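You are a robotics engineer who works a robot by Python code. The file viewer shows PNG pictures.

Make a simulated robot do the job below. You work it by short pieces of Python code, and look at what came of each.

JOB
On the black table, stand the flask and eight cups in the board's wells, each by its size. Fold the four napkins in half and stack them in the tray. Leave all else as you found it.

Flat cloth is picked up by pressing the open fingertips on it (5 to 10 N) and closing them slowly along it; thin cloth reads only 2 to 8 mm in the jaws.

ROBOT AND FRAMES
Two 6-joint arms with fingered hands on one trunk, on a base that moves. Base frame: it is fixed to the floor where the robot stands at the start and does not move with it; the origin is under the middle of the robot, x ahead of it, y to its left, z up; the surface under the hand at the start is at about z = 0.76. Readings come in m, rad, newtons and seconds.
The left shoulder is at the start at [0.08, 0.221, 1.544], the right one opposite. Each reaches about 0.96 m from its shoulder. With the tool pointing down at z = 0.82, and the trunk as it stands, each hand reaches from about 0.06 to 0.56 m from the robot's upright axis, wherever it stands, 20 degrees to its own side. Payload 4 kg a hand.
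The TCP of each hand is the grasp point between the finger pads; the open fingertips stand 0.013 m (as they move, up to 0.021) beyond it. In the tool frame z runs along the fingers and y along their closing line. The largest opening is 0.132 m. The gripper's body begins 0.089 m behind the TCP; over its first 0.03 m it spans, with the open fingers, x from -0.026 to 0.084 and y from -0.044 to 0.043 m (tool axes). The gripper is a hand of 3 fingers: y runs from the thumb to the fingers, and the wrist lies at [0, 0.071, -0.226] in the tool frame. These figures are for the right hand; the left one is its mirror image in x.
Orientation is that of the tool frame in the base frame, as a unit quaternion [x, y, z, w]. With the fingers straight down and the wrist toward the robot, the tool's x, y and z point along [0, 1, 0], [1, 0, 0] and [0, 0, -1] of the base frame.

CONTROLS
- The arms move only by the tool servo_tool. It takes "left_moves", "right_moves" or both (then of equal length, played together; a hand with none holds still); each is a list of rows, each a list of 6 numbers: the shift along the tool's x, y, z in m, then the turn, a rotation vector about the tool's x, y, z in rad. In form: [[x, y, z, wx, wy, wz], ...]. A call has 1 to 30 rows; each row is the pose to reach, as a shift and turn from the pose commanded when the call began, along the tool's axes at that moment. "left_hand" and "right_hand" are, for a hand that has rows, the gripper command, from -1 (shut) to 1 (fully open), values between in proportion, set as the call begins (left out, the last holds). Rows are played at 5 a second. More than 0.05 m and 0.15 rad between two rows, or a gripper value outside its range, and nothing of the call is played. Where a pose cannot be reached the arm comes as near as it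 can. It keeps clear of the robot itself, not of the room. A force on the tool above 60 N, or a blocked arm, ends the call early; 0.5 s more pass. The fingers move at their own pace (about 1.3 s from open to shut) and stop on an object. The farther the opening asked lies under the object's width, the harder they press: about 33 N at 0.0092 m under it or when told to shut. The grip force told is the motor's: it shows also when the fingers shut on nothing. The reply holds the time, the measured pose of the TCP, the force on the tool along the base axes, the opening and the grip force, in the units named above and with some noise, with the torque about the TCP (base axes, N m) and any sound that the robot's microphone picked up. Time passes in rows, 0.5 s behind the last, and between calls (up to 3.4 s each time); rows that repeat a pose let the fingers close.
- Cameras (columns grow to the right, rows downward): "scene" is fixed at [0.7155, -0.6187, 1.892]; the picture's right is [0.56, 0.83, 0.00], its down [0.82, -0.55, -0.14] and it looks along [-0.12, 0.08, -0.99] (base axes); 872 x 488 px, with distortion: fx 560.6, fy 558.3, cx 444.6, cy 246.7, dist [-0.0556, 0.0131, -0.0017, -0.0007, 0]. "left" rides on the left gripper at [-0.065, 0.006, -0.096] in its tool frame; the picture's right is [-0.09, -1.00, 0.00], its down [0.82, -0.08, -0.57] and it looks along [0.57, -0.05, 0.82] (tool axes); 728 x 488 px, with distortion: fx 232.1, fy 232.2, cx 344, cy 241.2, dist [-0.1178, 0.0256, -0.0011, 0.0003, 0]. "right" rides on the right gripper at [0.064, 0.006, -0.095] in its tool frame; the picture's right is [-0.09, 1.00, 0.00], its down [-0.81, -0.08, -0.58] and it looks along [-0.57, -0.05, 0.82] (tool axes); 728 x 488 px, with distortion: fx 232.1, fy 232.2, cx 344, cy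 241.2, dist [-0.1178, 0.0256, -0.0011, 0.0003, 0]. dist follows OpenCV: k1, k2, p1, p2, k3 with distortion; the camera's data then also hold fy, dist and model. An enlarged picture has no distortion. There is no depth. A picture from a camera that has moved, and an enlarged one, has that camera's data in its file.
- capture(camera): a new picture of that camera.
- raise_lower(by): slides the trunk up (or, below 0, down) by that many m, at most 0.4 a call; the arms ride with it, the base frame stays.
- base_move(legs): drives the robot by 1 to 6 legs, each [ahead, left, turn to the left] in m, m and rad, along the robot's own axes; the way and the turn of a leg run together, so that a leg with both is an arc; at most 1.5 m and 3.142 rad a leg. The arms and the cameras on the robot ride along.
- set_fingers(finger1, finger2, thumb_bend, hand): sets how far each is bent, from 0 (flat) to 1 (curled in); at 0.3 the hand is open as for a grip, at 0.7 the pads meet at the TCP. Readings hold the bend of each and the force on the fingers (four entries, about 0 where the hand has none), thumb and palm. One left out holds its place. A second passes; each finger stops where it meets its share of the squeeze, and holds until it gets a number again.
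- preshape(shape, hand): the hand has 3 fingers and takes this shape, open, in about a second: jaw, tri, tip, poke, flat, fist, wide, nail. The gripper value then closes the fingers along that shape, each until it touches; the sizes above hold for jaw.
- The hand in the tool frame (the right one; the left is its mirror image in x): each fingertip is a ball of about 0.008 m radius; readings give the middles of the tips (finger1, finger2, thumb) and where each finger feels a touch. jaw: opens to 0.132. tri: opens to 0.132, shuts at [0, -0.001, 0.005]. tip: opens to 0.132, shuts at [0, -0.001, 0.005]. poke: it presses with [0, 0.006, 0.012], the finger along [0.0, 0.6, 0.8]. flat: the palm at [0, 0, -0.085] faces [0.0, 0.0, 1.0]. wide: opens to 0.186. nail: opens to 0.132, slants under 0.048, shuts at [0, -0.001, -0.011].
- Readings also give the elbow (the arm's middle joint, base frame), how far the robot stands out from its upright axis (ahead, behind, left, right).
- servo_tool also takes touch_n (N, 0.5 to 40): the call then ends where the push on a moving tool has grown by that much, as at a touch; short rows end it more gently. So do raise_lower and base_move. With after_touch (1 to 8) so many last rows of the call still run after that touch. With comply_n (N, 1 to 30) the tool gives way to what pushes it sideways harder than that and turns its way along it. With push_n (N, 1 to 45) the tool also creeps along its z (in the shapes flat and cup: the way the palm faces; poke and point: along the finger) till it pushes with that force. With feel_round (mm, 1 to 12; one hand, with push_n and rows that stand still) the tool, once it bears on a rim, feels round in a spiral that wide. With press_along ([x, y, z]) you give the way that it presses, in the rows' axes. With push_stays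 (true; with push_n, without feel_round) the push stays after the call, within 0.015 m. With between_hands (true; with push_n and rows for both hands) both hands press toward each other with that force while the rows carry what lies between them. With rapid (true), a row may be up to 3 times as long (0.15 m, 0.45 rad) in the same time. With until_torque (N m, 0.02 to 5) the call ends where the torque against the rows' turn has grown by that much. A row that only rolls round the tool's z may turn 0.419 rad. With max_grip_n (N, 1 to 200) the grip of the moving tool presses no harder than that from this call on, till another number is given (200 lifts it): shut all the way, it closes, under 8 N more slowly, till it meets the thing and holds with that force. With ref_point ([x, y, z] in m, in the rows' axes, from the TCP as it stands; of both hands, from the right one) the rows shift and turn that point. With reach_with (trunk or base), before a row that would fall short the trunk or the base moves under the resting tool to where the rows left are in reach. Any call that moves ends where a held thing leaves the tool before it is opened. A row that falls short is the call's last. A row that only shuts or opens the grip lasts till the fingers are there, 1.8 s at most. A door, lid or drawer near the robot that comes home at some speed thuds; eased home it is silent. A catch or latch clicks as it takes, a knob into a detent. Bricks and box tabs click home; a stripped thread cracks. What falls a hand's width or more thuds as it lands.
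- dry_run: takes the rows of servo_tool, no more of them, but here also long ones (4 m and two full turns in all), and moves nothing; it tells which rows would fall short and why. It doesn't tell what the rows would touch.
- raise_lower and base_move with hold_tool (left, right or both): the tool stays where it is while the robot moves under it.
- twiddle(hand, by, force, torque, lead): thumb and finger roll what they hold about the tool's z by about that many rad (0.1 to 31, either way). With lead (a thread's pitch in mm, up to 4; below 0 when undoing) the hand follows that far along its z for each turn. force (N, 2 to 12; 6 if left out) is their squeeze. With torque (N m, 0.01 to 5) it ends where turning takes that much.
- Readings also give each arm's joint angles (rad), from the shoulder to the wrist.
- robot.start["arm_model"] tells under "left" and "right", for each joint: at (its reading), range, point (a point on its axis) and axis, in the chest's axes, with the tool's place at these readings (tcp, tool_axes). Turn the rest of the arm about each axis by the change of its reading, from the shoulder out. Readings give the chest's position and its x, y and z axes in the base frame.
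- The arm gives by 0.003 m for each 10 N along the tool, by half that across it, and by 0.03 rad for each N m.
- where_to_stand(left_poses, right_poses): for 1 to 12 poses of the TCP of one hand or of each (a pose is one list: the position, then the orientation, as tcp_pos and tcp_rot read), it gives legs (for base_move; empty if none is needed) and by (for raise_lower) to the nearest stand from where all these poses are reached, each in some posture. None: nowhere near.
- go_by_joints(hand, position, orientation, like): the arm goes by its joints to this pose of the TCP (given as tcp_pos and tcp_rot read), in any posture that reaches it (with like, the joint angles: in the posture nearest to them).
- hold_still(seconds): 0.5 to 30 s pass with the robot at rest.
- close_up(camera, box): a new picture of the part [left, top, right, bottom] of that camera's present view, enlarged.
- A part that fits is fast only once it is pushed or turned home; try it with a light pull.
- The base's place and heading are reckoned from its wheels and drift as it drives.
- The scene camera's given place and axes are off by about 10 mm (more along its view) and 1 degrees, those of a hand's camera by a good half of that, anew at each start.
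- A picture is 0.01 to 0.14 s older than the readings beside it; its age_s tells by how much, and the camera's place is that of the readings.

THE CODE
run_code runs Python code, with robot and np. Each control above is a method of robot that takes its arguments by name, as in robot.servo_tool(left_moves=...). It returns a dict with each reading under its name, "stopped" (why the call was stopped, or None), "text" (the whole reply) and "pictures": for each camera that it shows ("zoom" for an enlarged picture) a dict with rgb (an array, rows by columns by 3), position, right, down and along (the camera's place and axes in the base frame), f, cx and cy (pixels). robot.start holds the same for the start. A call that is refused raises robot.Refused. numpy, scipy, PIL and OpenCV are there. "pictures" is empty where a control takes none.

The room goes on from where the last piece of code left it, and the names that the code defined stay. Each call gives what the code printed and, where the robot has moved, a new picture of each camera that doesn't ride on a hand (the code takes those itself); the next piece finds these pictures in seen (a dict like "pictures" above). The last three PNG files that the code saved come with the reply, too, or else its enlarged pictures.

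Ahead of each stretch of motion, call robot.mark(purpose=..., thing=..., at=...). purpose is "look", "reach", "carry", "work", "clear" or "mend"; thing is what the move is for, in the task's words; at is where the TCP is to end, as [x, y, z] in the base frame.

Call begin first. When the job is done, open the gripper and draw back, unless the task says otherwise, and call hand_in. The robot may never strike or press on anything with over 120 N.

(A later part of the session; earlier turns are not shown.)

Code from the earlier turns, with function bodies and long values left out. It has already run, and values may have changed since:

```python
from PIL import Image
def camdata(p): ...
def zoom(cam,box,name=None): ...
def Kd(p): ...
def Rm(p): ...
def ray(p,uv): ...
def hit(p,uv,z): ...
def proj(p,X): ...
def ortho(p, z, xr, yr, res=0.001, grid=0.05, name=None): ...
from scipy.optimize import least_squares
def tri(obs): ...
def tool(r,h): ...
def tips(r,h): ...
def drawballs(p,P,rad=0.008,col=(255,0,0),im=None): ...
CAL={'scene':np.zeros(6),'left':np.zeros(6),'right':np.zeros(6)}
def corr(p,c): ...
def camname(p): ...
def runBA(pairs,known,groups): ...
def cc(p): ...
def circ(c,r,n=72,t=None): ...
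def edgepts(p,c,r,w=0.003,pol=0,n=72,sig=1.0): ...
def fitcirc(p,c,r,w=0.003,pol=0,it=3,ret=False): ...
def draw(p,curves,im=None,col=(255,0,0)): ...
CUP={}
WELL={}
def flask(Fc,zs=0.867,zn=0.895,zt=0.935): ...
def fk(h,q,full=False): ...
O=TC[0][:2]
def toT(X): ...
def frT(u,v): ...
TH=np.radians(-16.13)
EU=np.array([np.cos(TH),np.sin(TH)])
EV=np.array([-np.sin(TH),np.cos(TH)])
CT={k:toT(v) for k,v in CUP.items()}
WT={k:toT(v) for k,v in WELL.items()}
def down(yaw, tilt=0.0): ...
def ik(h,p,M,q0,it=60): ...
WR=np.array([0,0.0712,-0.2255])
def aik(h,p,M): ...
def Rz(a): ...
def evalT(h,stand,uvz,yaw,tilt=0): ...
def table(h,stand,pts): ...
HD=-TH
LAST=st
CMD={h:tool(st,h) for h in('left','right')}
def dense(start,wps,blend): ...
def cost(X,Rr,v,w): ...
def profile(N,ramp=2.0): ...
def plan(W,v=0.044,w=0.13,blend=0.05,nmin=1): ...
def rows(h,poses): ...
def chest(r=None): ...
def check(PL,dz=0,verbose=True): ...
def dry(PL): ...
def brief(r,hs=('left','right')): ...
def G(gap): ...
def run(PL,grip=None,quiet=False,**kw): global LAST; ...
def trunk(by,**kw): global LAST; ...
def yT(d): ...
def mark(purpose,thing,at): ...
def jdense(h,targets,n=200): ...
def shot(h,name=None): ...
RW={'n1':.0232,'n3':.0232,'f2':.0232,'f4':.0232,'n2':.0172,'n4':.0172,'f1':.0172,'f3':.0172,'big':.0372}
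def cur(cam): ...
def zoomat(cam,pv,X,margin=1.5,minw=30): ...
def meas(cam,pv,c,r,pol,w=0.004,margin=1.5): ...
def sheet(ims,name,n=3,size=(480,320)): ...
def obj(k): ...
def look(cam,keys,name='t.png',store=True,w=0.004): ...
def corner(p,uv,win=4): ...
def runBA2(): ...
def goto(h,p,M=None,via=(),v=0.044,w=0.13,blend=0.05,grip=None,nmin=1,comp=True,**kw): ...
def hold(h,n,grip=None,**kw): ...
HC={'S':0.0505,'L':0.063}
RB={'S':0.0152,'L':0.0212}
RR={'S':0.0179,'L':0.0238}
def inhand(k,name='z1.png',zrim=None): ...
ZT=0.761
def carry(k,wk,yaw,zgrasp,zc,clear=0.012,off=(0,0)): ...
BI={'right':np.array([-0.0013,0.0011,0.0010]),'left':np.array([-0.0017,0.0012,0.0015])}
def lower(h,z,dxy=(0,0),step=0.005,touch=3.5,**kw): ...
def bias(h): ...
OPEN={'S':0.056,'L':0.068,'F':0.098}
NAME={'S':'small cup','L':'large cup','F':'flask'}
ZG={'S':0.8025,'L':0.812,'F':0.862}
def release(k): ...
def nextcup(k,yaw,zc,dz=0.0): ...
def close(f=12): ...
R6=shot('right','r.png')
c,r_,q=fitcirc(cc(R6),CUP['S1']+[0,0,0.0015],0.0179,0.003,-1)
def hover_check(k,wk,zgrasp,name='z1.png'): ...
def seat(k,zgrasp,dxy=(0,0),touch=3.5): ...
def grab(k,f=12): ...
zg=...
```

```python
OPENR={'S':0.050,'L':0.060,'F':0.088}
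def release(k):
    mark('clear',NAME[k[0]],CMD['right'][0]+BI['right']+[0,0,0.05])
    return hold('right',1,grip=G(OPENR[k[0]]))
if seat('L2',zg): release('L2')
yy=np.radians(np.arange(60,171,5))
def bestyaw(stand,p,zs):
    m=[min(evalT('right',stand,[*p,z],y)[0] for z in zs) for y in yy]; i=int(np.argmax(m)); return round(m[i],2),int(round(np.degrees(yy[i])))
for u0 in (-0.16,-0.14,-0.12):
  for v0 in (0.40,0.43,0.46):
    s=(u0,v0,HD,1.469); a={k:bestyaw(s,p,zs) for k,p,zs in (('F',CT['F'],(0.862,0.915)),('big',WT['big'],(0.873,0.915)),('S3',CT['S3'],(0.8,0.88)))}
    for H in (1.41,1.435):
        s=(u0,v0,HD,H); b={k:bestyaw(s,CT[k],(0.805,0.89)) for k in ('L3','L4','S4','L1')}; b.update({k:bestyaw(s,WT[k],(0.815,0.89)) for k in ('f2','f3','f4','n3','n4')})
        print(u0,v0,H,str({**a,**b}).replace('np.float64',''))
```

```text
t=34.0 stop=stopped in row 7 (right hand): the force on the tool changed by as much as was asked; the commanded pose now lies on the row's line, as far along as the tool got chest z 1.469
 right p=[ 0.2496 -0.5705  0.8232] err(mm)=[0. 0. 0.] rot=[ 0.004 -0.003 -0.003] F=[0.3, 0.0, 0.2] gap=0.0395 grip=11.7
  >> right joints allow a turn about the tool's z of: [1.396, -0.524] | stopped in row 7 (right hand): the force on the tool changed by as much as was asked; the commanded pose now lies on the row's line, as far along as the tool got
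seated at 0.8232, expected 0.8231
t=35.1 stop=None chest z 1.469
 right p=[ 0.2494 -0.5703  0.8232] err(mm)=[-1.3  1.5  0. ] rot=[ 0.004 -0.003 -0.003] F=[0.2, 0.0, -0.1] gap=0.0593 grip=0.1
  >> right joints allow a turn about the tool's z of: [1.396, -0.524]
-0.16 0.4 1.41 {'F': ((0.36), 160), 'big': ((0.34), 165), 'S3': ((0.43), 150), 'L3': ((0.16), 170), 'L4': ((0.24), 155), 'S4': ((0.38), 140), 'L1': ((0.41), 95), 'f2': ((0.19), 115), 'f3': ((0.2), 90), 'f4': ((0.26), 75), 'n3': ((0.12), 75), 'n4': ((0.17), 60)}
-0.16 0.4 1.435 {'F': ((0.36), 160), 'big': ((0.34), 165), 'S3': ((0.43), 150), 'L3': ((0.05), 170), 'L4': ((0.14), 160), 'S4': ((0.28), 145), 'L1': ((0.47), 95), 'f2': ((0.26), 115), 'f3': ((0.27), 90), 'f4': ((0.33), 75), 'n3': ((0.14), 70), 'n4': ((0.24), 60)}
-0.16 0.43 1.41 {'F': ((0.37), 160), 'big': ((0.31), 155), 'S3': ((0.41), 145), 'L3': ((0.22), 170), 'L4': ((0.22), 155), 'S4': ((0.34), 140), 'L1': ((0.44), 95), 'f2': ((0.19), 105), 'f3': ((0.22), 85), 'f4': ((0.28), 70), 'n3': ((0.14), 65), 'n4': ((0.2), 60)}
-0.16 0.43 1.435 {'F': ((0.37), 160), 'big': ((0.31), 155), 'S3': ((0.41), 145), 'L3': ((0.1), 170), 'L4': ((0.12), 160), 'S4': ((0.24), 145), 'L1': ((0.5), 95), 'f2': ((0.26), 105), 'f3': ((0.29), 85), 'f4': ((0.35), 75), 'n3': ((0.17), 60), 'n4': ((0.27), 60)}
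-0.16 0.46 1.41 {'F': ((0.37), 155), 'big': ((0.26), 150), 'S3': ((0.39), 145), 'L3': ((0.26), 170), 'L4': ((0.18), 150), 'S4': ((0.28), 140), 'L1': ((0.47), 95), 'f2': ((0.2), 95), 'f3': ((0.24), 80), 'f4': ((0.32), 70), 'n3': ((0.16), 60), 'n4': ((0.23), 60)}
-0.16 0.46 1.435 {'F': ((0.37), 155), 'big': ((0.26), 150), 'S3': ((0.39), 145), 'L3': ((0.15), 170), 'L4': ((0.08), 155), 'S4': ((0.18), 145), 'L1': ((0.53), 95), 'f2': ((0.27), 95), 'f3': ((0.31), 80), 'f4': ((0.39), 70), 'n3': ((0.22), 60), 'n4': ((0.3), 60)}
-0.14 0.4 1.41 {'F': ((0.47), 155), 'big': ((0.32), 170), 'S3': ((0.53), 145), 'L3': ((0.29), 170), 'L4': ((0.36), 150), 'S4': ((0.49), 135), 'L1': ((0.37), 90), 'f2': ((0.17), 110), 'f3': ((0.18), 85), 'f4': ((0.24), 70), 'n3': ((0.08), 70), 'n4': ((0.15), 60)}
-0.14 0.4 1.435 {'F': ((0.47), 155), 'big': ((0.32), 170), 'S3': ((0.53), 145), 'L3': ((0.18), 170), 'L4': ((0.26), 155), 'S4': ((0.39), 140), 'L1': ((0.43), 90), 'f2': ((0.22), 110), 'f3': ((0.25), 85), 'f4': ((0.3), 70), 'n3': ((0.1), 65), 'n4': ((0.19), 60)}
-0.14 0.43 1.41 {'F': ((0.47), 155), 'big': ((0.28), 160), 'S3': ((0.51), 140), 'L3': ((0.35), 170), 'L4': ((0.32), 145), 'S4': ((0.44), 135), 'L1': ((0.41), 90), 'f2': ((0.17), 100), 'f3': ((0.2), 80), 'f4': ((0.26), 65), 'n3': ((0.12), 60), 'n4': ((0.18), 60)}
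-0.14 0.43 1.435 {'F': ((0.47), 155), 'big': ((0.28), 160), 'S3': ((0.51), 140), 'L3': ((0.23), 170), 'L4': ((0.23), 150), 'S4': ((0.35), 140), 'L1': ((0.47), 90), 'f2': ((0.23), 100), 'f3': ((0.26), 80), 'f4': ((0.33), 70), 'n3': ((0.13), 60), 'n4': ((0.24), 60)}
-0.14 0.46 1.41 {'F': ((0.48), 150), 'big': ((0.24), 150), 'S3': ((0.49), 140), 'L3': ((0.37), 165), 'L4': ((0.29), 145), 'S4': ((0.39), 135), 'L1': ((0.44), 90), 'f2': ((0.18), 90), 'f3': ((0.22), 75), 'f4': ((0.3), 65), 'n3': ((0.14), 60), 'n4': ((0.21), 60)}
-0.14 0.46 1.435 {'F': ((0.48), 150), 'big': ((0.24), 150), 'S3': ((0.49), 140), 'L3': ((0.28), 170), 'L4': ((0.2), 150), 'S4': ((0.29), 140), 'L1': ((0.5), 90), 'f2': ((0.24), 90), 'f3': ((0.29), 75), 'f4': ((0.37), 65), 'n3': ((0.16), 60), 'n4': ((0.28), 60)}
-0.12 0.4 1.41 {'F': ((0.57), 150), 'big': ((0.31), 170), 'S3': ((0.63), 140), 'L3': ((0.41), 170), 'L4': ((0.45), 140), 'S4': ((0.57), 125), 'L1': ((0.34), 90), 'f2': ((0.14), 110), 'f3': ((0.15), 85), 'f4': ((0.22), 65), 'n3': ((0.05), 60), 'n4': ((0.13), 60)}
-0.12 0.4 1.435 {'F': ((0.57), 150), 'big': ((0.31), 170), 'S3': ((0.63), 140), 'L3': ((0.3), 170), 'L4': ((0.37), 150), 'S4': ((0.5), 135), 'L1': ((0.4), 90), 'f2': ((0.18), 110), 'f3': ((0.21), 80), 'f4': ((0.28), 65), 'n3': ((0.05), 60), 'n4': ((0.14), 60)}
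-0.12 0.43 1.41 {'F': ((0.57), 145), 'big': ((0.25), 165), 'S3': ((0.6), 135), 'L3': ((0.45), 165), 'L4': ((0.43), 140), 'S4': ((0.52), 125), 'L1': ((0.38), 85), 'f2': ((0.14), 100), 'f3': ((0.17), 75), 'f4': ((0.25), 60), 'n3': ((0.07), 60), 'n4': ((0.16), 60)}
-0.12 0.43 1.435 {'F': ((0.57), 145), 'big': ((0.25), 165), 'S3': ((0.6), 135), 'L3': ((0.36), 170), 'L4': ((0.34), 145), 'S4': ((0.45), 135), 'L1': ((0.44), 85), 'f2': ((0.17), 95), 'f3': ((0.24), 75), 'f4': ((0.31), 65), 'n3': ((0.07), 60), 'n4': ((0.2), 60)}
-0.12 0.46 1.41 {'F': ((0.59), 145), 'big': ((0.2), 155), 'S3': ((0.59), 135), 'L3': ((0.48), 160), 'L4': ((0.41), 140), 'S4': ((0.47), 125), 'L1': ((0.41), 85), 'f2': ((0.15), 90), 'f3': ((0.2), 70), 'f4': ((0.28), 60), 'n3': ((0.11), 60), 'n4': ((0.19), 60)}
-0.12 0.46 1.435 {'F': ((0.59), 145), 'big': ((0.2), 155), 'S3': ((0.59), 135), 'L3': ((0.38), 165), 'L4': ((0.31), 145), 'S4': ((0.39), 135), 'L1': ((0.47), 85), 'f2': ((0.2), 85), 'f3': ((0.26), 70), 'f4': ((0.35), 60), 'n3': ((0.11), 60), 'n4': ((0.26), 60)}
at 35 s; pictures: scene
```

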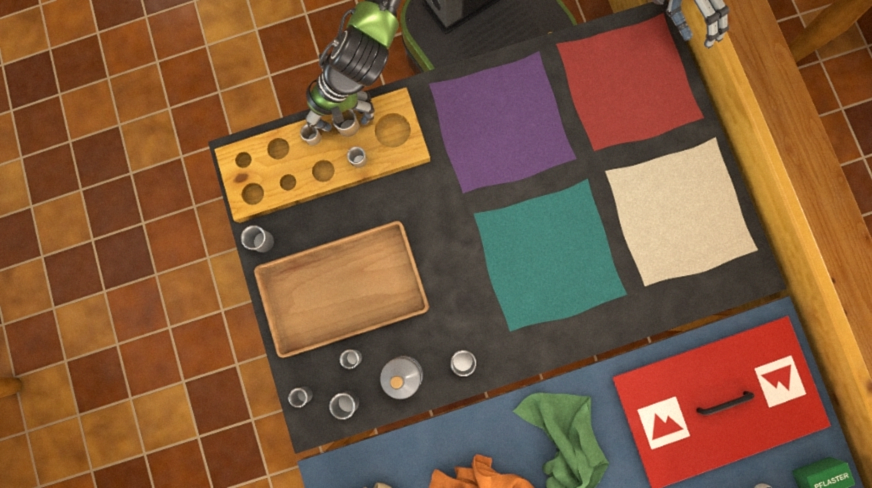

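```python
stand2=frT(-0.14,0.44); dB=stand2-np.array(LAST['chest position'][:2]); print(dB)
CUP['F']=np.array([0.7350,-0.754,0.941])
p0,M0=CMD['right']; tgt=np.array([*(CUP['F'][:2]-dB),1.0])
PL=plan({'right':[([p0[0],p0[1],p0[2]+0.03],M0),([p0[0],p0[1],0.90],None),(tgt,down(yT(150)))]},blend=0.06)
ok=check(PL); t=dry(PL); print(t)
if ok and 'short' not in t:
    mark('reach','flask',[*CUP['F'][:2],1.0])
    run(PL,grip={'right':G(0.06)})
    b0=np.array(LAST['robot x, y, heading'])
    r=robot.base_move(legs=[[float(dB[0]),float(dB[1]),0.0]]); LAST=r; print(r['text'])
    R7=shot('right','r.png')
```

```text
[ 0.0786 -0.3731]
right rows 14 margins [0.89 1.04 0.66 2.29 0.61 0.45] dmax 0.593 dq 0.11 elbow zmin 1.09
every row is in reach
right fingertips at the last pose, as now bent (base frame): [[0.62, -0.361, 0.995], [0.638, -0.345, 0.995], [0.682, -0.408, 0.996]]
t=38.5 stop=None chest z 1.469
 right p=[ 0.655  -0.3792  1.    ] err(mm)=[-1.4  1.7  0. ] rot=[ 0.002  0.001 -0.003] F=[-0.1, 0.8, 0.1] gap=0.0596 grip=0.0
  >> right joints allow a turn about the tool's z of: [1.396, -0.349]
clock: 41.8
left_tcp_pos: [0.6078, -0.3141, 0.926]
left_tcp_rot: [0.641, 0.642, 0.298, 0.299]
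left_wrist_force: [-0.2, -1.3, -0.6]
left_torque: [0.14, -0.07, 0.14]
left_finger_gap: 0.0498
left_gripper_force: 0.0
left_shape: jaw
left_bend: [0.55, 0.55, 0.55]
left_finger forces: [0.0, 0.1, 0.0, 0.1, 0.1, 0.0]
left_fingertips: [[-0.0115, 0.0327, 0.0051], [0.012, 0.0327, 0.0058], [0.0002, -0.0345, 0.0033]]
left_joint angles: [-0.461, -0.066, 0.0, 1.845, -0.075, -1.621, 0.45]
left_elbow: [0.171, -0.162, 1.093]
right_tcp_pos: [0.736, -0.7547, 1.0001]
right_tcp_rot: [-0.373, 0.928, 0.0, 0.001]
right_wrist_force: [0.6, 0.4, 0.1]
right_torque: [-0.04, 0.09, -0.07]
right_finger_gap: 0.0596
right_gripper_force: 0.1
right_shape: jaw
right_bend: [0.52, 0.52, 0.52]
right_finger forces: [0.1, 0.0, 0.1, 0.1, 0.0, 0.1]
right_fingertips: [[0.0119, 0.037, 0.0047], [-0.0123, 0.0373, 0.0047], [-0.0002, -0.0388, 0.0041]]
right_joint angles: [0.202, 0.456, 0.0, 1.456, -0.386, -1.323, -2.552]
right_elbow: [0.355, -0.637, 1.149]
trunk travel left (down, up): [-0.722, 0.118]
robot x, y, heading: [0.0807, -0.3812, 0.003]
stands out: [0.71, 0.29, 0.32, 0.44]
chest position: [0.0833, -0.3777, 1.4694]
chest axes: [[1.0, 0.0026, -0.0022], [-0.0026, 1.0, 0.0001], [0.0022, -0.0001, 1.0]]
at 42 s; pictures: scene, r.png
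```

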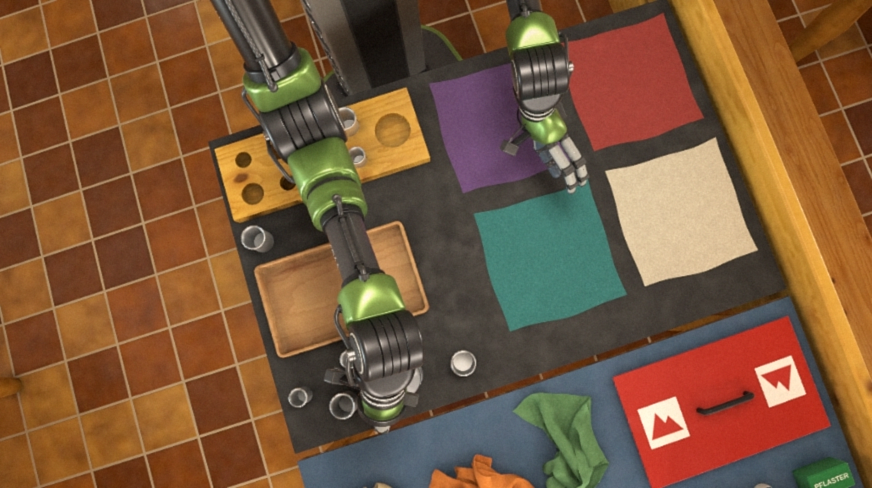

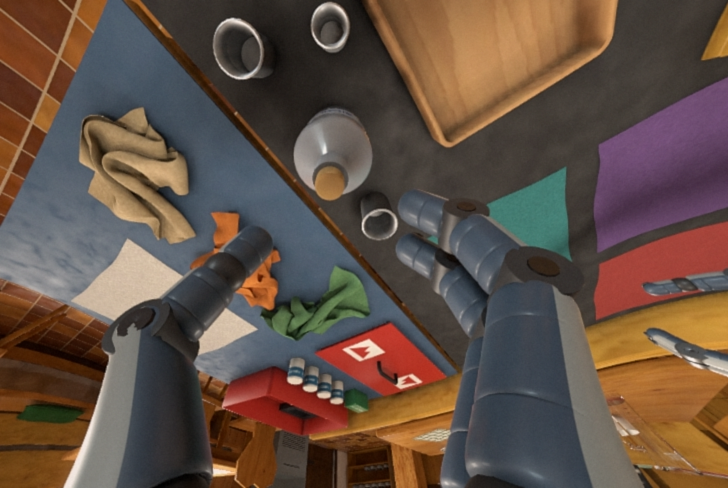

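```python
def resync(hd0):
    hd=np.arctan2(LAST['chest axes'][0][1],LAST['chest axes'][0][0])
    for h in CMD: CMD[h]=(tool(LAST,h)[0]-BI[h],Rz(hd-hd0)@CMD[h][1])
    return hd
HEAD=resync(0.0)
WELL0={k:v.copy() for k,v in WELL.items()}; CUP0={k:v.copy() for k,v in CUP.items()}; O0=O.copy(); TH0=TH
DR=np.zeros(3)
def t2w(X):
    X=np.array(X,float); return X@Rz(DR[2]).T+np.array([DR[0],DR[1],0])
def w2t(X):
    X=np.array(X,float); return (X-np.array([DR[0],DR[1],0]))@Rz(DR[2])
def cc(p):
    cn=camname(p); q=corr(p,CAL[cn])
    if cn=='scene':
        q['position']=t2w(q['position'])
        for k in('right','down','along'): q[k]=Rz(DR[2])@q[k]
    return q
def setDR(d):
    global O,TH,EU,EV
    DR[:]=d
    for k in WELL0: WELL[k]=t2w(WELL0[k])
    for k in CUP0: CUP[k]=t2w(CUP0[k])
    O=t2w([*O0,0])[:2]; TH=TH0+DR[2]; EU=np.array([np.cos(TH),np.sin(TH)]); EV=np.array([-np.sin(TH),np.cos(TH)])
def fitDR(prs,prior=0.004):
    A=np.array([a[:2] for a,b in prs]); B=np.array([b[:2] for a,b in prs]); th0=DR[2]
    f=lambda d:np.r_[((A@Rz(d[2])[:2,:2].T+d[:2]-B)/0.0006).ravel(),(d[2]-th0)/prior]
    s=least_squares(f,DR.copy(),loss='soft_l1'); print('DR',s.x,'res(mm)',(s.fun[:-1]*0.6).round(1)); setDR(s.x)
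m=look('right',['S3','L4','L3'],'z1.png',store=False,w=0.007)
FZ=zoom('right',[280,95,385,210]); FZ['cam']='right'
def flask(Fc,zb=0.761):
    return [circ([*Fc[:2],zb],0.035),circ([*Fc[:2],zb+0.111],0.035),circ([*Fc[:2],zb+0.18],0.0098)]
Image.fromarray(draw(cc(FZ),flask(CUP['F']))).save('z2.png')
```

```text
S3 [ 0.6537 -0.8292  0.8112] d(mm) [ 1.7 -6.3] dia 0.0349 q 0.71
L4 [ 0.72   -0.8858  0.8239] d(mm) [ 1.  -6.3] dia 0.0479 q 0.92
L3 [ 0.7809 -0.652   0.8239] d(mm) [ 1.1 -6.3] dia 0.0477 q 0.88
at 42 s; pictures: z1.png, z2.png
```

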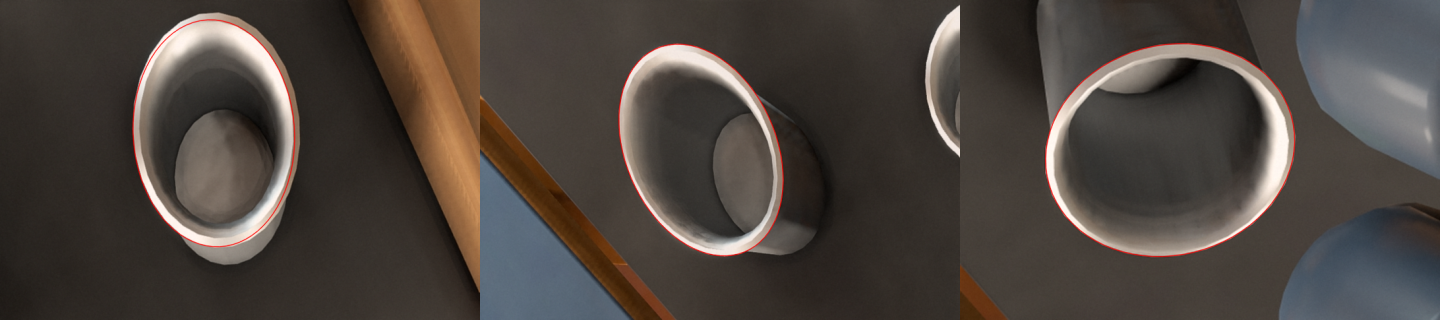

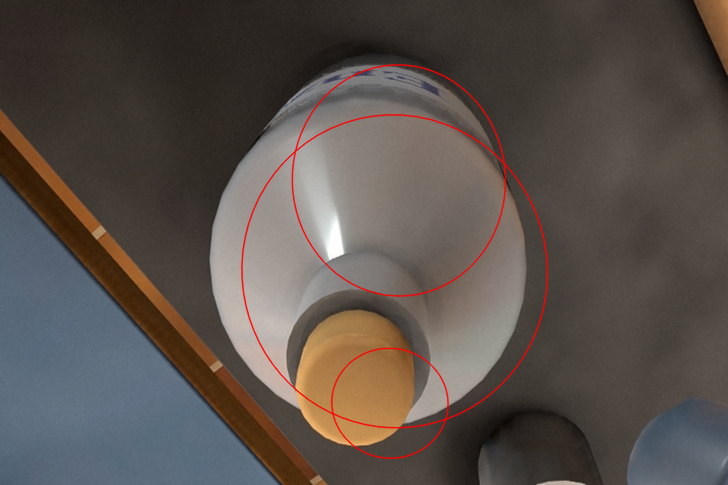

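```python
fitDR([(CUP0[k],m[k]['c']) for k in ('L4','L3')])
m=look('right',['S3','L4','L3'],None,store=False,w=0.003)
fitDR([(CUP0[k],m[k]['c']) for k in m])
p=cc(FZ)
for z in (0.935,0.94,0.945):
    c=hit(p,(354,389),z); print(z,c, 'dia', np.linalg.norm(hit(p,(296,389),z)-hit(p,(412,389),z)))
Image.fromarray(draw(p,flask(CUP['F']))).save('z2.png'); print(CUP['F'])
```

```text
DR [ 0.0012 -0.0061 -0.0002] res(mm) [ 0.  0. -0. -0.]
S3 [ 0.6531 -0.8291  0.8112] d(mm) [0.1 0.2] dia 0.0359 q 0.75
L4 [ 0.72   -0.8858  0.8239] d(mm) [-0. -0.] dia 0.0479 q 0.97
L3 [ 0.7809 -0.652   0.8239] d(mm) [0.1 0.1] dia 0.0478 q 0.89
DR [ 0.0014 -0.0059 -0.0005] res(mm) [-0.  -0.1  0.   0.1 -0.  -0. ]
0.935 [ 0.7385 -0.7592  0.935 ] dia 0.020151752822905794
0.94 [ 0.7368 -0.7602  0.94  ] dia 0.019488482141474812
0.945 [ 0.735  -0.7611  0.945 ] dia 0.01882521146004376
[ 0.7361 -0.7602  0.941 ]
at 42 s; pictures: z2.png
```

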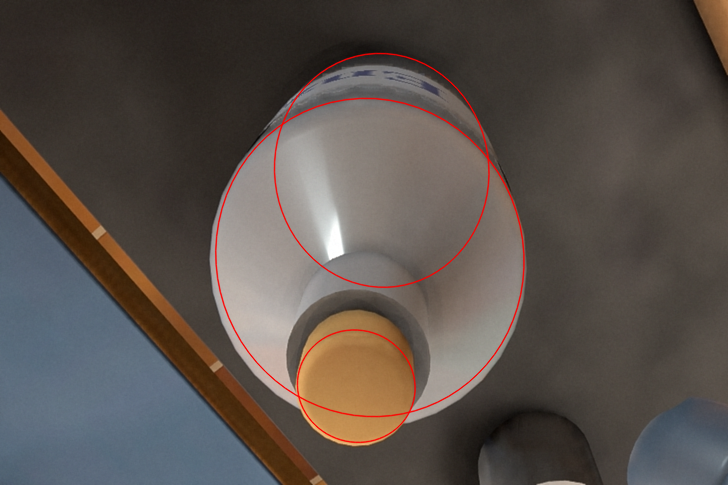

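```python
g=np.array([0.7364,-0.7602,0.864]); mark('reach','flask',g)
goto('right',g,down(yT(150)),v=0.028,grip=G(0.098))
R8=shot('right','r.png')
F0=np.array(LAST['right_wrist_force'])
if not LAST['stopped'] and abs(F0[2])<3:
    r=close(25); zg=tool(r,'right')[0][2]
    R9=shot('right','r2.png')
```

```text
right rows 7 margins [1.65 1.6  1.   2.4  0.72 0.46] dmax 0.661 dq 0.08 elbow zmin 1.15
t=43.6 stop=None chest z 1.469
 right p=[ 0.7368 -0.7602  0.8635] err(mm)=[-0.9  0.8 -0.5] rot=[ 0.002  0.001 -0.001] F=[0.3, 1.1, 1.1] gap=0.0971 grip=0.0
  >> right joints allow a turn about the tool's z of: [1.222, -0.349]
t=45.7 stop=None chest z 1.469
 right p=[ 0.737  -0.7608  0.8635] err(mm)=[-0.7  0.2 -0.5] rot=[ 0.002  0.001 -0.003] F=[1.5, -0.3, 0.9] gap=0.0633 grip=25.1
  >> right joints allow a turn about the tool's z of: [1.222, -0.349]
[[0.0115, 0.0404, 0.0049], [-0.0117, 0.0408, 0.0056], [-0.0004, -0.04, 0.0039]] [11.6, 12.0, 0.1, 0.1, 24.8, 0.0]
at 46 s; pictures: scene, r.png, r2.png
```

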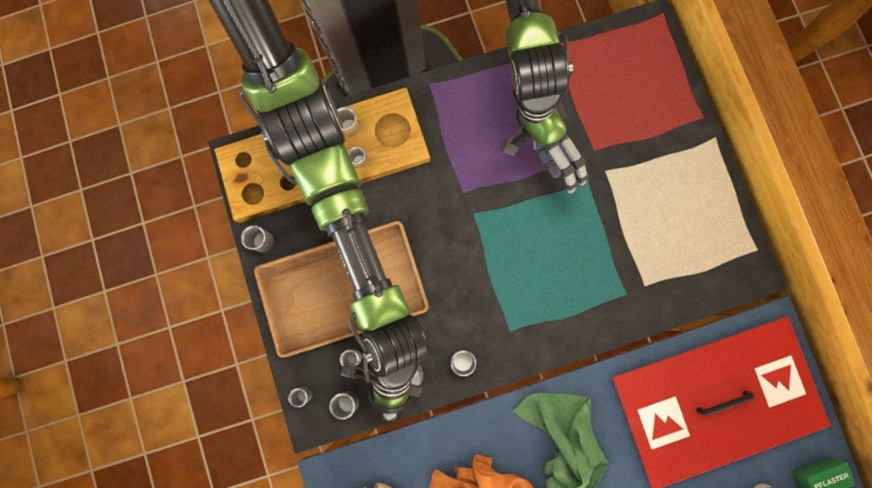

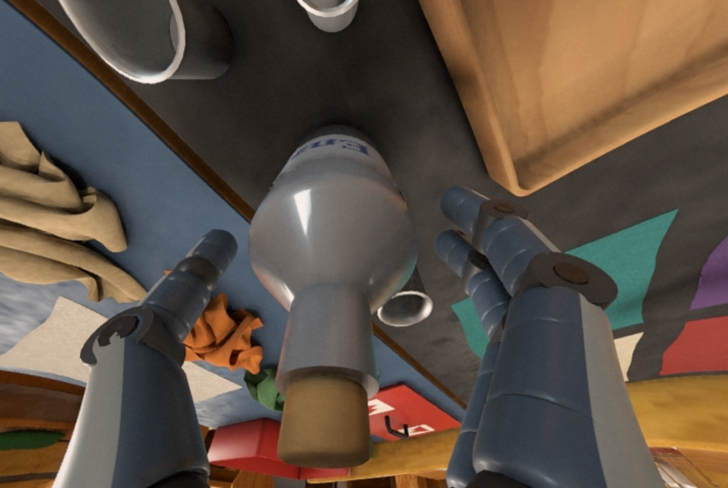

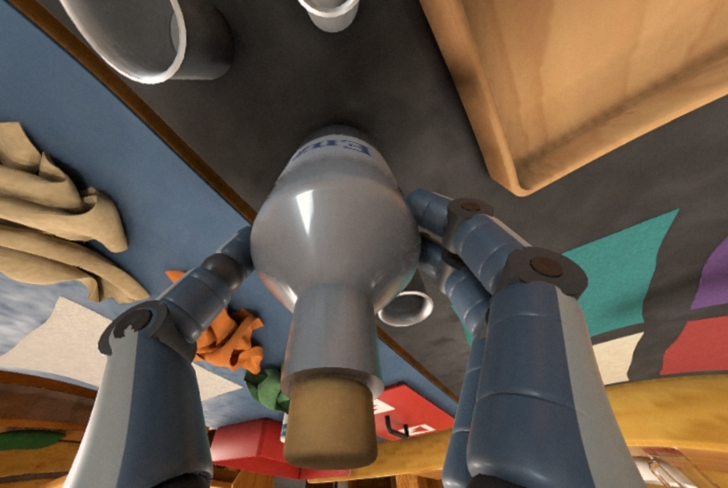

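```python
carry('F','big',152,zg,0.922)
R10=shot('right','r.png')
pv=cur('right'); tp,tM=tool(LAST,'right'); zb=tp[2]-(zg-ZT)
z=zoom('right',[230,70,440,230]); z['cam']='right'; p=cc(z)
im=draw(p,[circ([*WELL['big'][:2],zb],0.035),circ([*WELL['big'][:2],zb+0.114],0.035)]); im=draw(p,[circ(WELL['big'],RW['big'])],im,(0,255,0))
Image.fromarray(im).resize((1092,727),Image.LANCZOS).save('z1.png')
m=look('right',['f2','n3','f3'],'z2.png',store=False)
```

```text
right rows 16 margins [0.93 0.58 0.28 2.15 0.24 0.53] dmax 0.653 dq 0.19 elbow zmin 1.09
t=49.6 stop=None chest z 1.469
 right p=[ 0.3115 -0.5046  0.9058] err(mm)=[-0.4  2.1 -0.4] rot=[ 0.003 -0.003 -0.003] F=[0.5, 0.1, -5.6] gap=0.0632 grip=25.1
  >> right joints allow a turn about the tool's z of: [0.349, -1.222]
f2 not in view
n3 not in view
f3 not in view
at 50 s; pictures: scene, r.png, z1.png
```

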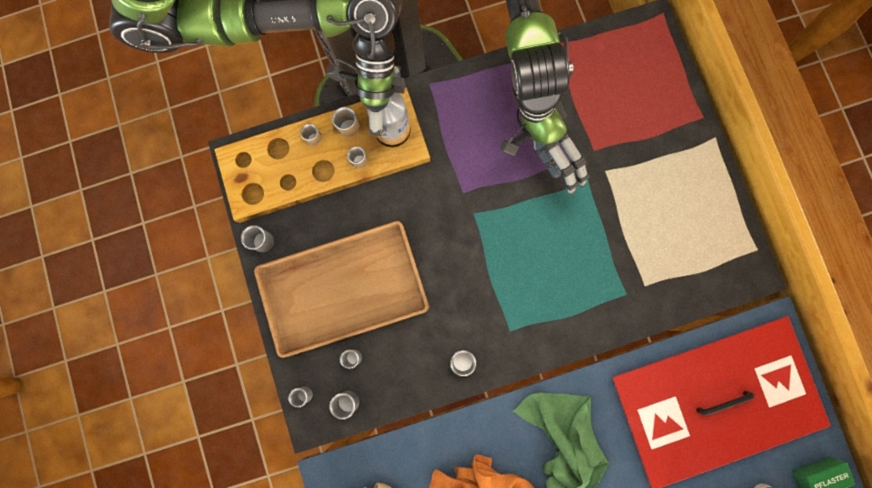

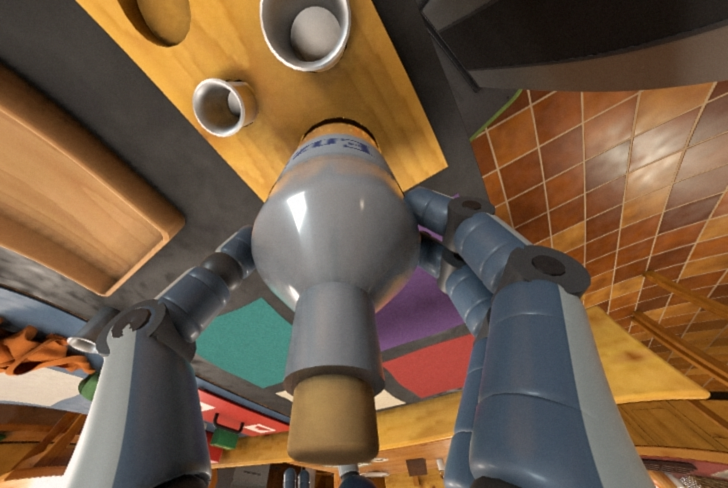

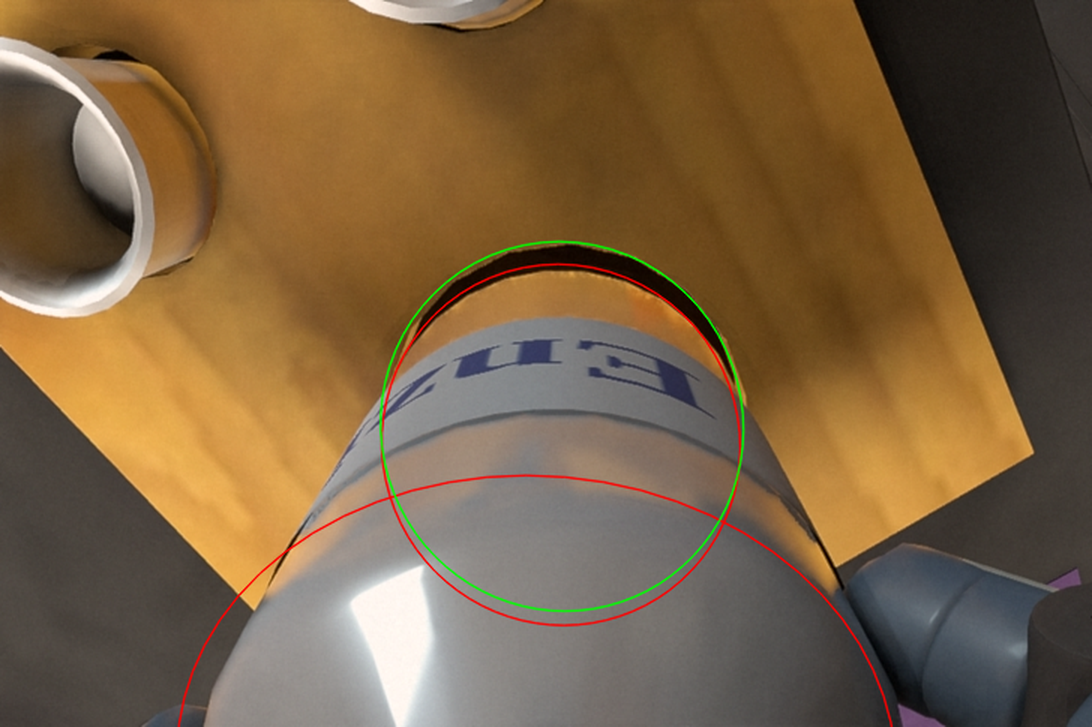

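```python
ok=seat('F',zg,touch=6)
print(ok,LAST['right_wrist_force'])
R11=shot('right','r.png')
```

```text
t=51.7 stop=stopped in row 7 (right hand): the force on the tool changed by as much as was asked; the commanded pose now lies on the row's line, as far along as the tool got chest z 1.469
 right p=[ 0.3121 -0.5042  0.8768] err(mm)=[0. 0. 0.] rot=[ 0.004  0.002 -0.001] F=[-0.4, 0.6, -6.3] gap=0.0631 grip=24.7
  >> right joints allow a turn about the tool's z of: [0.524, -1.222] | stopped in row 7 (right hand): the force on the tool changed by as much as was asked; the commanded pose now lies on the row's line, as far along as the tool got
seated at 0.8768, expected 0.8747
True [-0.4, 0.6, -6.3]
at 52 s; pictures: scene, r.png
```

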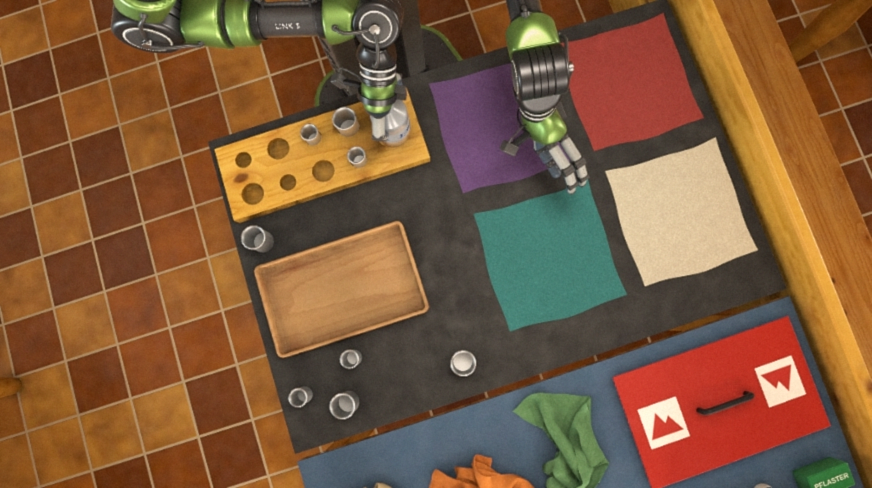

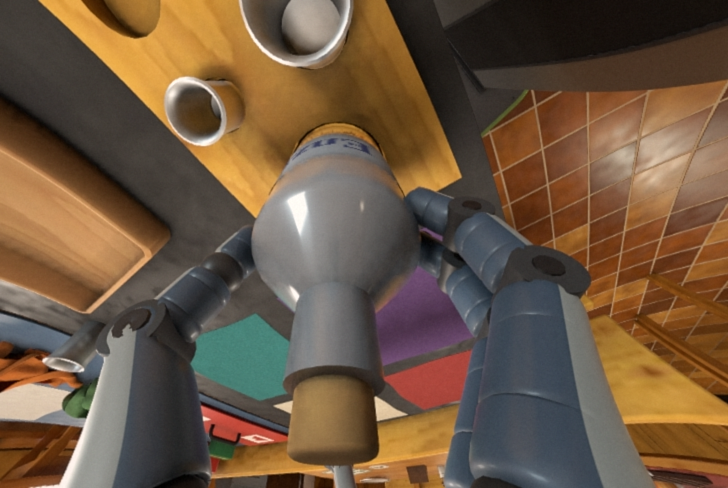

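```python
p0,M0=CMD['right']
r=run({'right':[(p0-[0,0,0.001],M0),(p0-[0,0,0.002],M0),(p0-[0,0,0.002],M0)]})
p0,M0=CMD['right']
g=np.array([*CUP['S3'][:2],ZG['S']])-BI['right']
for yw in (152,162,170):
    W=[([p0[0],p0[1],0.93],None),([p0[0],p0[1],0.985],down(yT(yw))),([*frT(0.25,0.31),0.975],None),([g[0],g[1],0.88],down(yT(135))),(g,down(yT(135)))]
    PL=plan({'right':W},blend=0.03); print(yw,check(PL))
```

```text
t=52.4 stop=None chest z 1.470
 right p=[ 0.3119 -0.5044  0.8762] err(mm)=[0.  2.3 1.4] rot=[ 0.003 -0.001 -0.001] F=[0.0, -0.6, -1.9] gap=0.0631 grip=25.0
  >> right joints allow a turn about the tool's z of: [0.524, -1.222]
right rows 17 margins [0.94 0.58 0.11 2.13 0.13 0.61] dmax 0.662 dq 0.23 elbow zmin 1.09
152 True
right rows 17 margins [0.94 0.56 0.09 2.14 0.24 0.56] dmax 0.662 dq 0.24 elbow zmin 1.09
162 True
right rows 17 margins [0.93 0.53 0.07 2.16 0.33 0.5 ] dmax 0.662 dq 0.25 elbow zmin 1.09
170 True
at 52 s; pictures: scene
```

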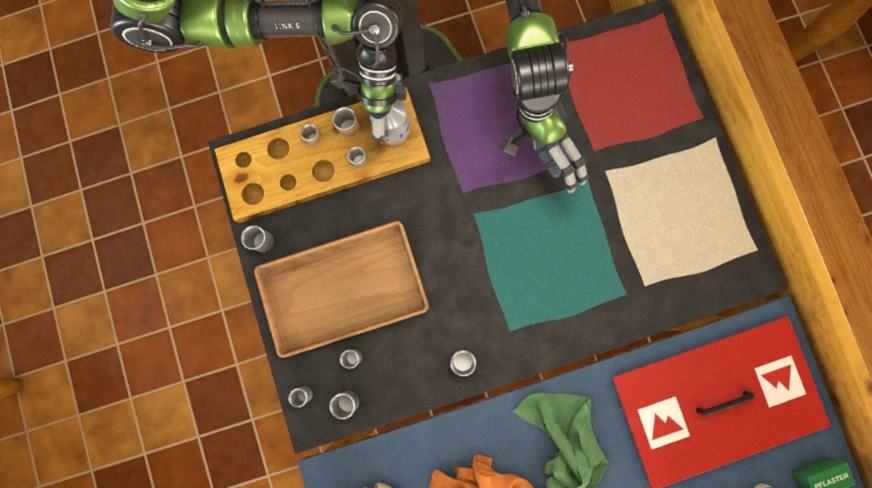

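```python
release('F')
p0,M0=CMD['right']
g=np.array([*CUP['S3'][:2],ZG['S']]); gb=g-BI['right']
W=[([p0[0],p0[1],0.93],M0),([p0[0],p0[1],0.985],M0),([*frT(0.25,0.31),0.975],None),([gb[0],gb[1],0.865],down(yT(112)))]
PL=plan({'right':W},blend=0.03)
ok=check(PL); t=dry(PL); print(t)
if ok and 'short' not in t:
    mark('reach','small cup',g); run(PL)
    m=look('right',['S3','L4','L3'],'z1.png',store=False,w=0.003)
```

```text
t=54.9 stop=None chest z 1.469
 right p=[ 0.3119 -0.5042  0.876 ] err(mm)=[0.  2.5 1.2] rot=[ 0.003 -0.001 -0.001] F=[-0.2, 0.5, -0.7] gap=0.0872 grip=0.1
  >> right joints allow a turn about the tool's z of: [0.524, -1.222]
right rows 15 margins [0.94 0.58 0.11 2.13 0.13 0.85] dmax 0.640 dq 0.23 elbow zmin 1.09
every row is in reach
right fingertips at the last pose, as now bent (base frame): [[0.636, -0.779, 0.86], [0.66, -0.776, 0.86], [0.659, -0.882, 0.86]]
t=58.5 stop=None chest z 1.469
 right p=[ 0.653  -0.8295  0.8642] err(mm)=[-1.4  0.4 -0.8] rot=[0.008 0.    0.   ] F=[-0.7, 0.5, -0.7] gap=0.0873 grip=0.0
  >> right joints allow a turn about the tool's z of: [5.061, -0.873]
S3 [ 0.6534 -0.8288  0.8112] d(mm) [0.4 0.3] dia 0.0360 q 0.89
L4 [ 0.7199 -0.8855  0.8239] d(mm) [-0.1  0.1] dia 0.0477 q 1.00
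L3 [ 0.7817 -0.6527  0.8239] d(mm) [ 0.7 -0.7] dia 0.0470 q 0.33
at 59 s; pictures: scene, z1.png
```

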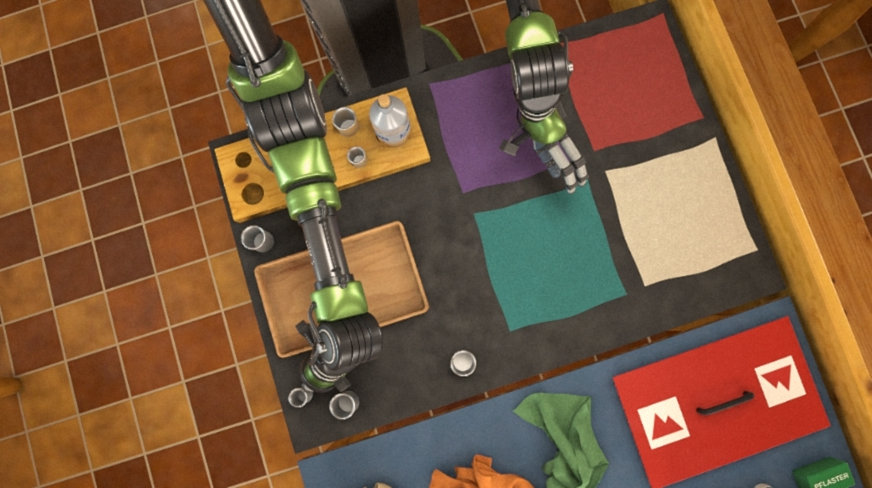

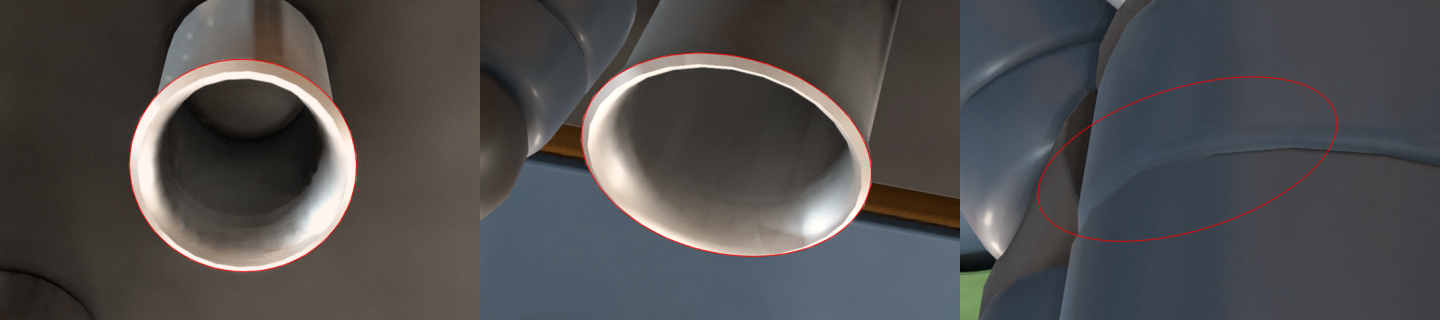

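```python
goto('right',[*CUP['S3'][:2],ZG['S']],v=0.022,grip=G(0.056))
zg=grab('S3')
carry('S3','f3',88,zg,0.868); hover_check('S3','f3',zg)
m=look('right',['n3','f2','f4','n4'],'z2.png',store=False,w=0.003)
```

```text
right rows 5 margins [1.54 1.53 0.88 2.15 0.74 1.12] dmax 0.678 dq 0.08 elbow zmin 1.13
t=60.1 stop=None chest z 1.469
 right p=[ 0.6539 -0.8299  0.8016] err(mm)=[-0.5  0.  -0.9] rot=[0.006 0.    0.   ] F=[-0.7, 0.3, -0.9] gap=0.0553 grip=0.1
  >> right joints allow a turn about the tool's z of: [0.873, -0.873]
S3 [ 0.6526 -0.8293  0.8127] dia 0.0354 q 0.76 off [-1.3  0.6 11.1]
t=62.5 stop=None chest z 1.469
 right p=[ 0.6534 -0.8296  0.8017] err(mm)=[-1.   0.3 -0.8] rot=[0.006 0.    0.   ] F=[-0.1, -0.2, -1.2] gap=0.0273 grip=12.4
  >> right joints allow a turn about the tool's z of: [0.873, -0.873]
[[0.0115, 0.021, 0.0041], [-0.0124, 0.022, 0.0049], [0.0002, -0.0218, 0.0043]] [5.5, 6.1, 0.0, 0.0, 11.3, 0.0]
right rows 13 margins [1.36 0.57 0.45 2.16 0.48 1.15] dmax 0.669 dq 0.20 elbow zmin 1.09
t=65.2 stop=None chest z 1.469
 right p=[ 0.3551 -0.7593  0.8676] err(mm)=[ 72.2 -14.5  23.2] rot=[ 0.002 -0.002  0.064] F=[-0.1, -0.6, -2.0] gap=0.0272 grip=11.9
  >> right hand out of reach, approached as far as the arm can: row 10 (row 10: the arm would meet the robot's body; short by 0.006 m and 0.0 rad) | right joints allow a turn about the tool's z of: [0.698, 0.0]
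Traceback (most recent call last):
  File "code40", line 4, in <module>
    carry('S3','f3',88,zg,0.868); hover_check('S3','f3',zg)
                                  ~~~~~~~~~~~^^^^^^^^^^^^^^
  File "code29", line 6, in hover_check
    z=zoomat('right',pv,X,1.2); p=cc(z)
                                  ~~^^^
  File "code33", line 14, in cc
    cn=camname(p); q=corr(p,CAL[cn])
  File "code8", line 10, in camname
    if np.allclose(p['position'],S0['position'],atol=1e-3): return 'scene'
                   ~^^^^^^^^^^^^
TypeError: 'NoneType' object is not subscriptable
at 65 s; pictures: scene, r.png
```

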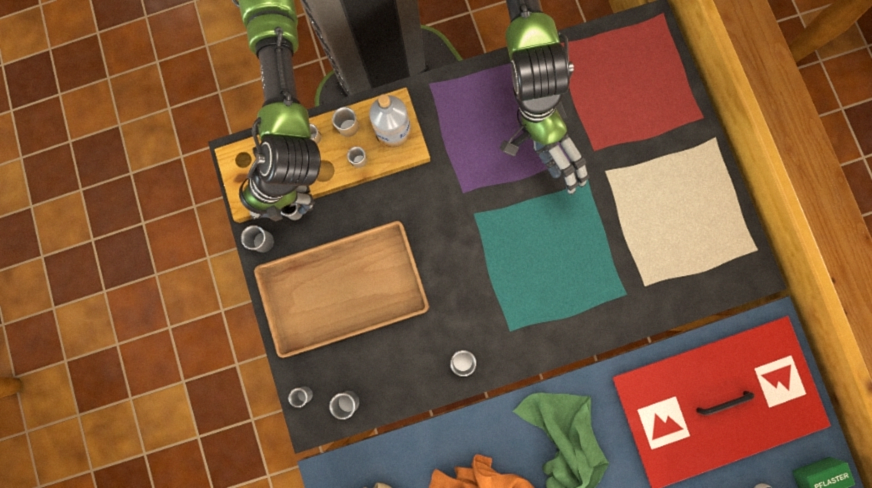

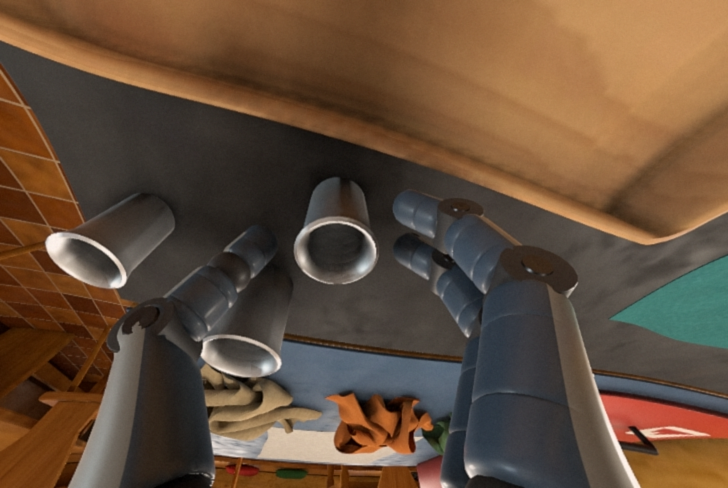

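```python
tp,tM=tool(LAST,'right'); yw=np.arctan2(tM[1,1],tM[0,1]); CMD['right']=(tp-BI['right'],down(yw)); print(np.degrees(yw-TH),LAST['right_elbow'],LAST['chest position'],LAST['right_joint angles'])
print(robot.dry_run(right_moves=[[0,0,0,0,0,0]])['text'])
cp,Cx=chest()
import re
def pose_from(phi,r,dz,psi):
    w=np.array([0.0757+r*np.cos(phi),-0.2182+r*np.sin(phi),-dz]); M=down(phi+psi); p=w-M@WR
    return Cx@p+cp,Cx@M
for dz in (0.39,0.47):
  for ph in (-10,-20,-30,-45,-60,-80,-100):
    rs=np.arange(0.42,0.09,-0.015)
    poses=[pose_from(np.radians(-20),0.40,0.39,np.radians(100))]+[pose_from(np.radians(ph),r_,dz,np.radians(100)) for r_ in rs]
    t=robot.dry_run(right_moves=rows('right',poses))['text'].split('\n')[0]
    mm=re.search(r'row (\d+)',t)
    if mm:
        i=int(mm.group(1))-1; p,M=poses[i]; a=aik('right',Cx.T@(p-cp),Cx.T@M)
        print(dz,ph,'first bad r=%.3f'%a[3],'elbow',a[1].round(3),t[t.find('('):][:70])
    else: print(dz,ph,t)
```

```text
91.68227228798227 [0.056, -0.552, 1.11] [0.0821, -0.3783, 1.4694] [0.415, -0.408, 0.0, 2.042, -0.688, -1.515, -1.733]
every row is in reach
right fingertips at the last pose, as now bent (base frame): [[0.348, -0.736, 0.862], [0.372, -0.741, 0.862], [0.349, -0.781, 0.863]]
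0.39 -10 every row is in reach
0.39 -20 first bad r=0.225 elbow [-0.035 -0.178 -0.358] (row 15: the arm would meet the robot's body; short by 0.012 m and 0.0
0.39 -30 first bad r=0.225 elbow [-0.026 -0.159 -0.358] (row 15: the arm would meet the robot's body; short by 0.007 m and 0.0
0.39 -45 first bad r=0.225 elbow [-0.007 -0.135 -0.358] (row 15: the arm would meet the robot's body; short by 0.009 m and 0.0
0.39 -60 first bad r=0.180 elbow [-0.005 -0.079 -0.341] (row 18: the arm would meet the robot's body; short by 0.017 m and 0.0
0.39 -80 every row is in reach
0.39 -100 every row is in reach
0.47 -10 every row is in reach
0.47 -20 first bad r=0.210 elbow [-0.033 -0.179 -0.359] (row 16: the arm would meet the robot's body; short by 0.01 m and 0.0 
0.47 -30 first bad r=0.210 elbow [-0.024 -0.16  -0.359] (row 16: the arm would meet the robot's body; short by 0.005 m and 0.0
0.47 -45 first bad r=0.210 elbow [-0.006 -0.136 -0.359] (row 16: the arm would meet the robot's body; short by 0.008 m and 0.0
0.47 -60 first bad r=0.165 elbow [-0.002 -0.084 -0.344] (row 19: the arm would meet the robot's body; short by 0.01 m and 0.0 
0.47 -80 every row is in reach
0.47 -100 every row is in reach
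at 65 s; pictures: scene
```

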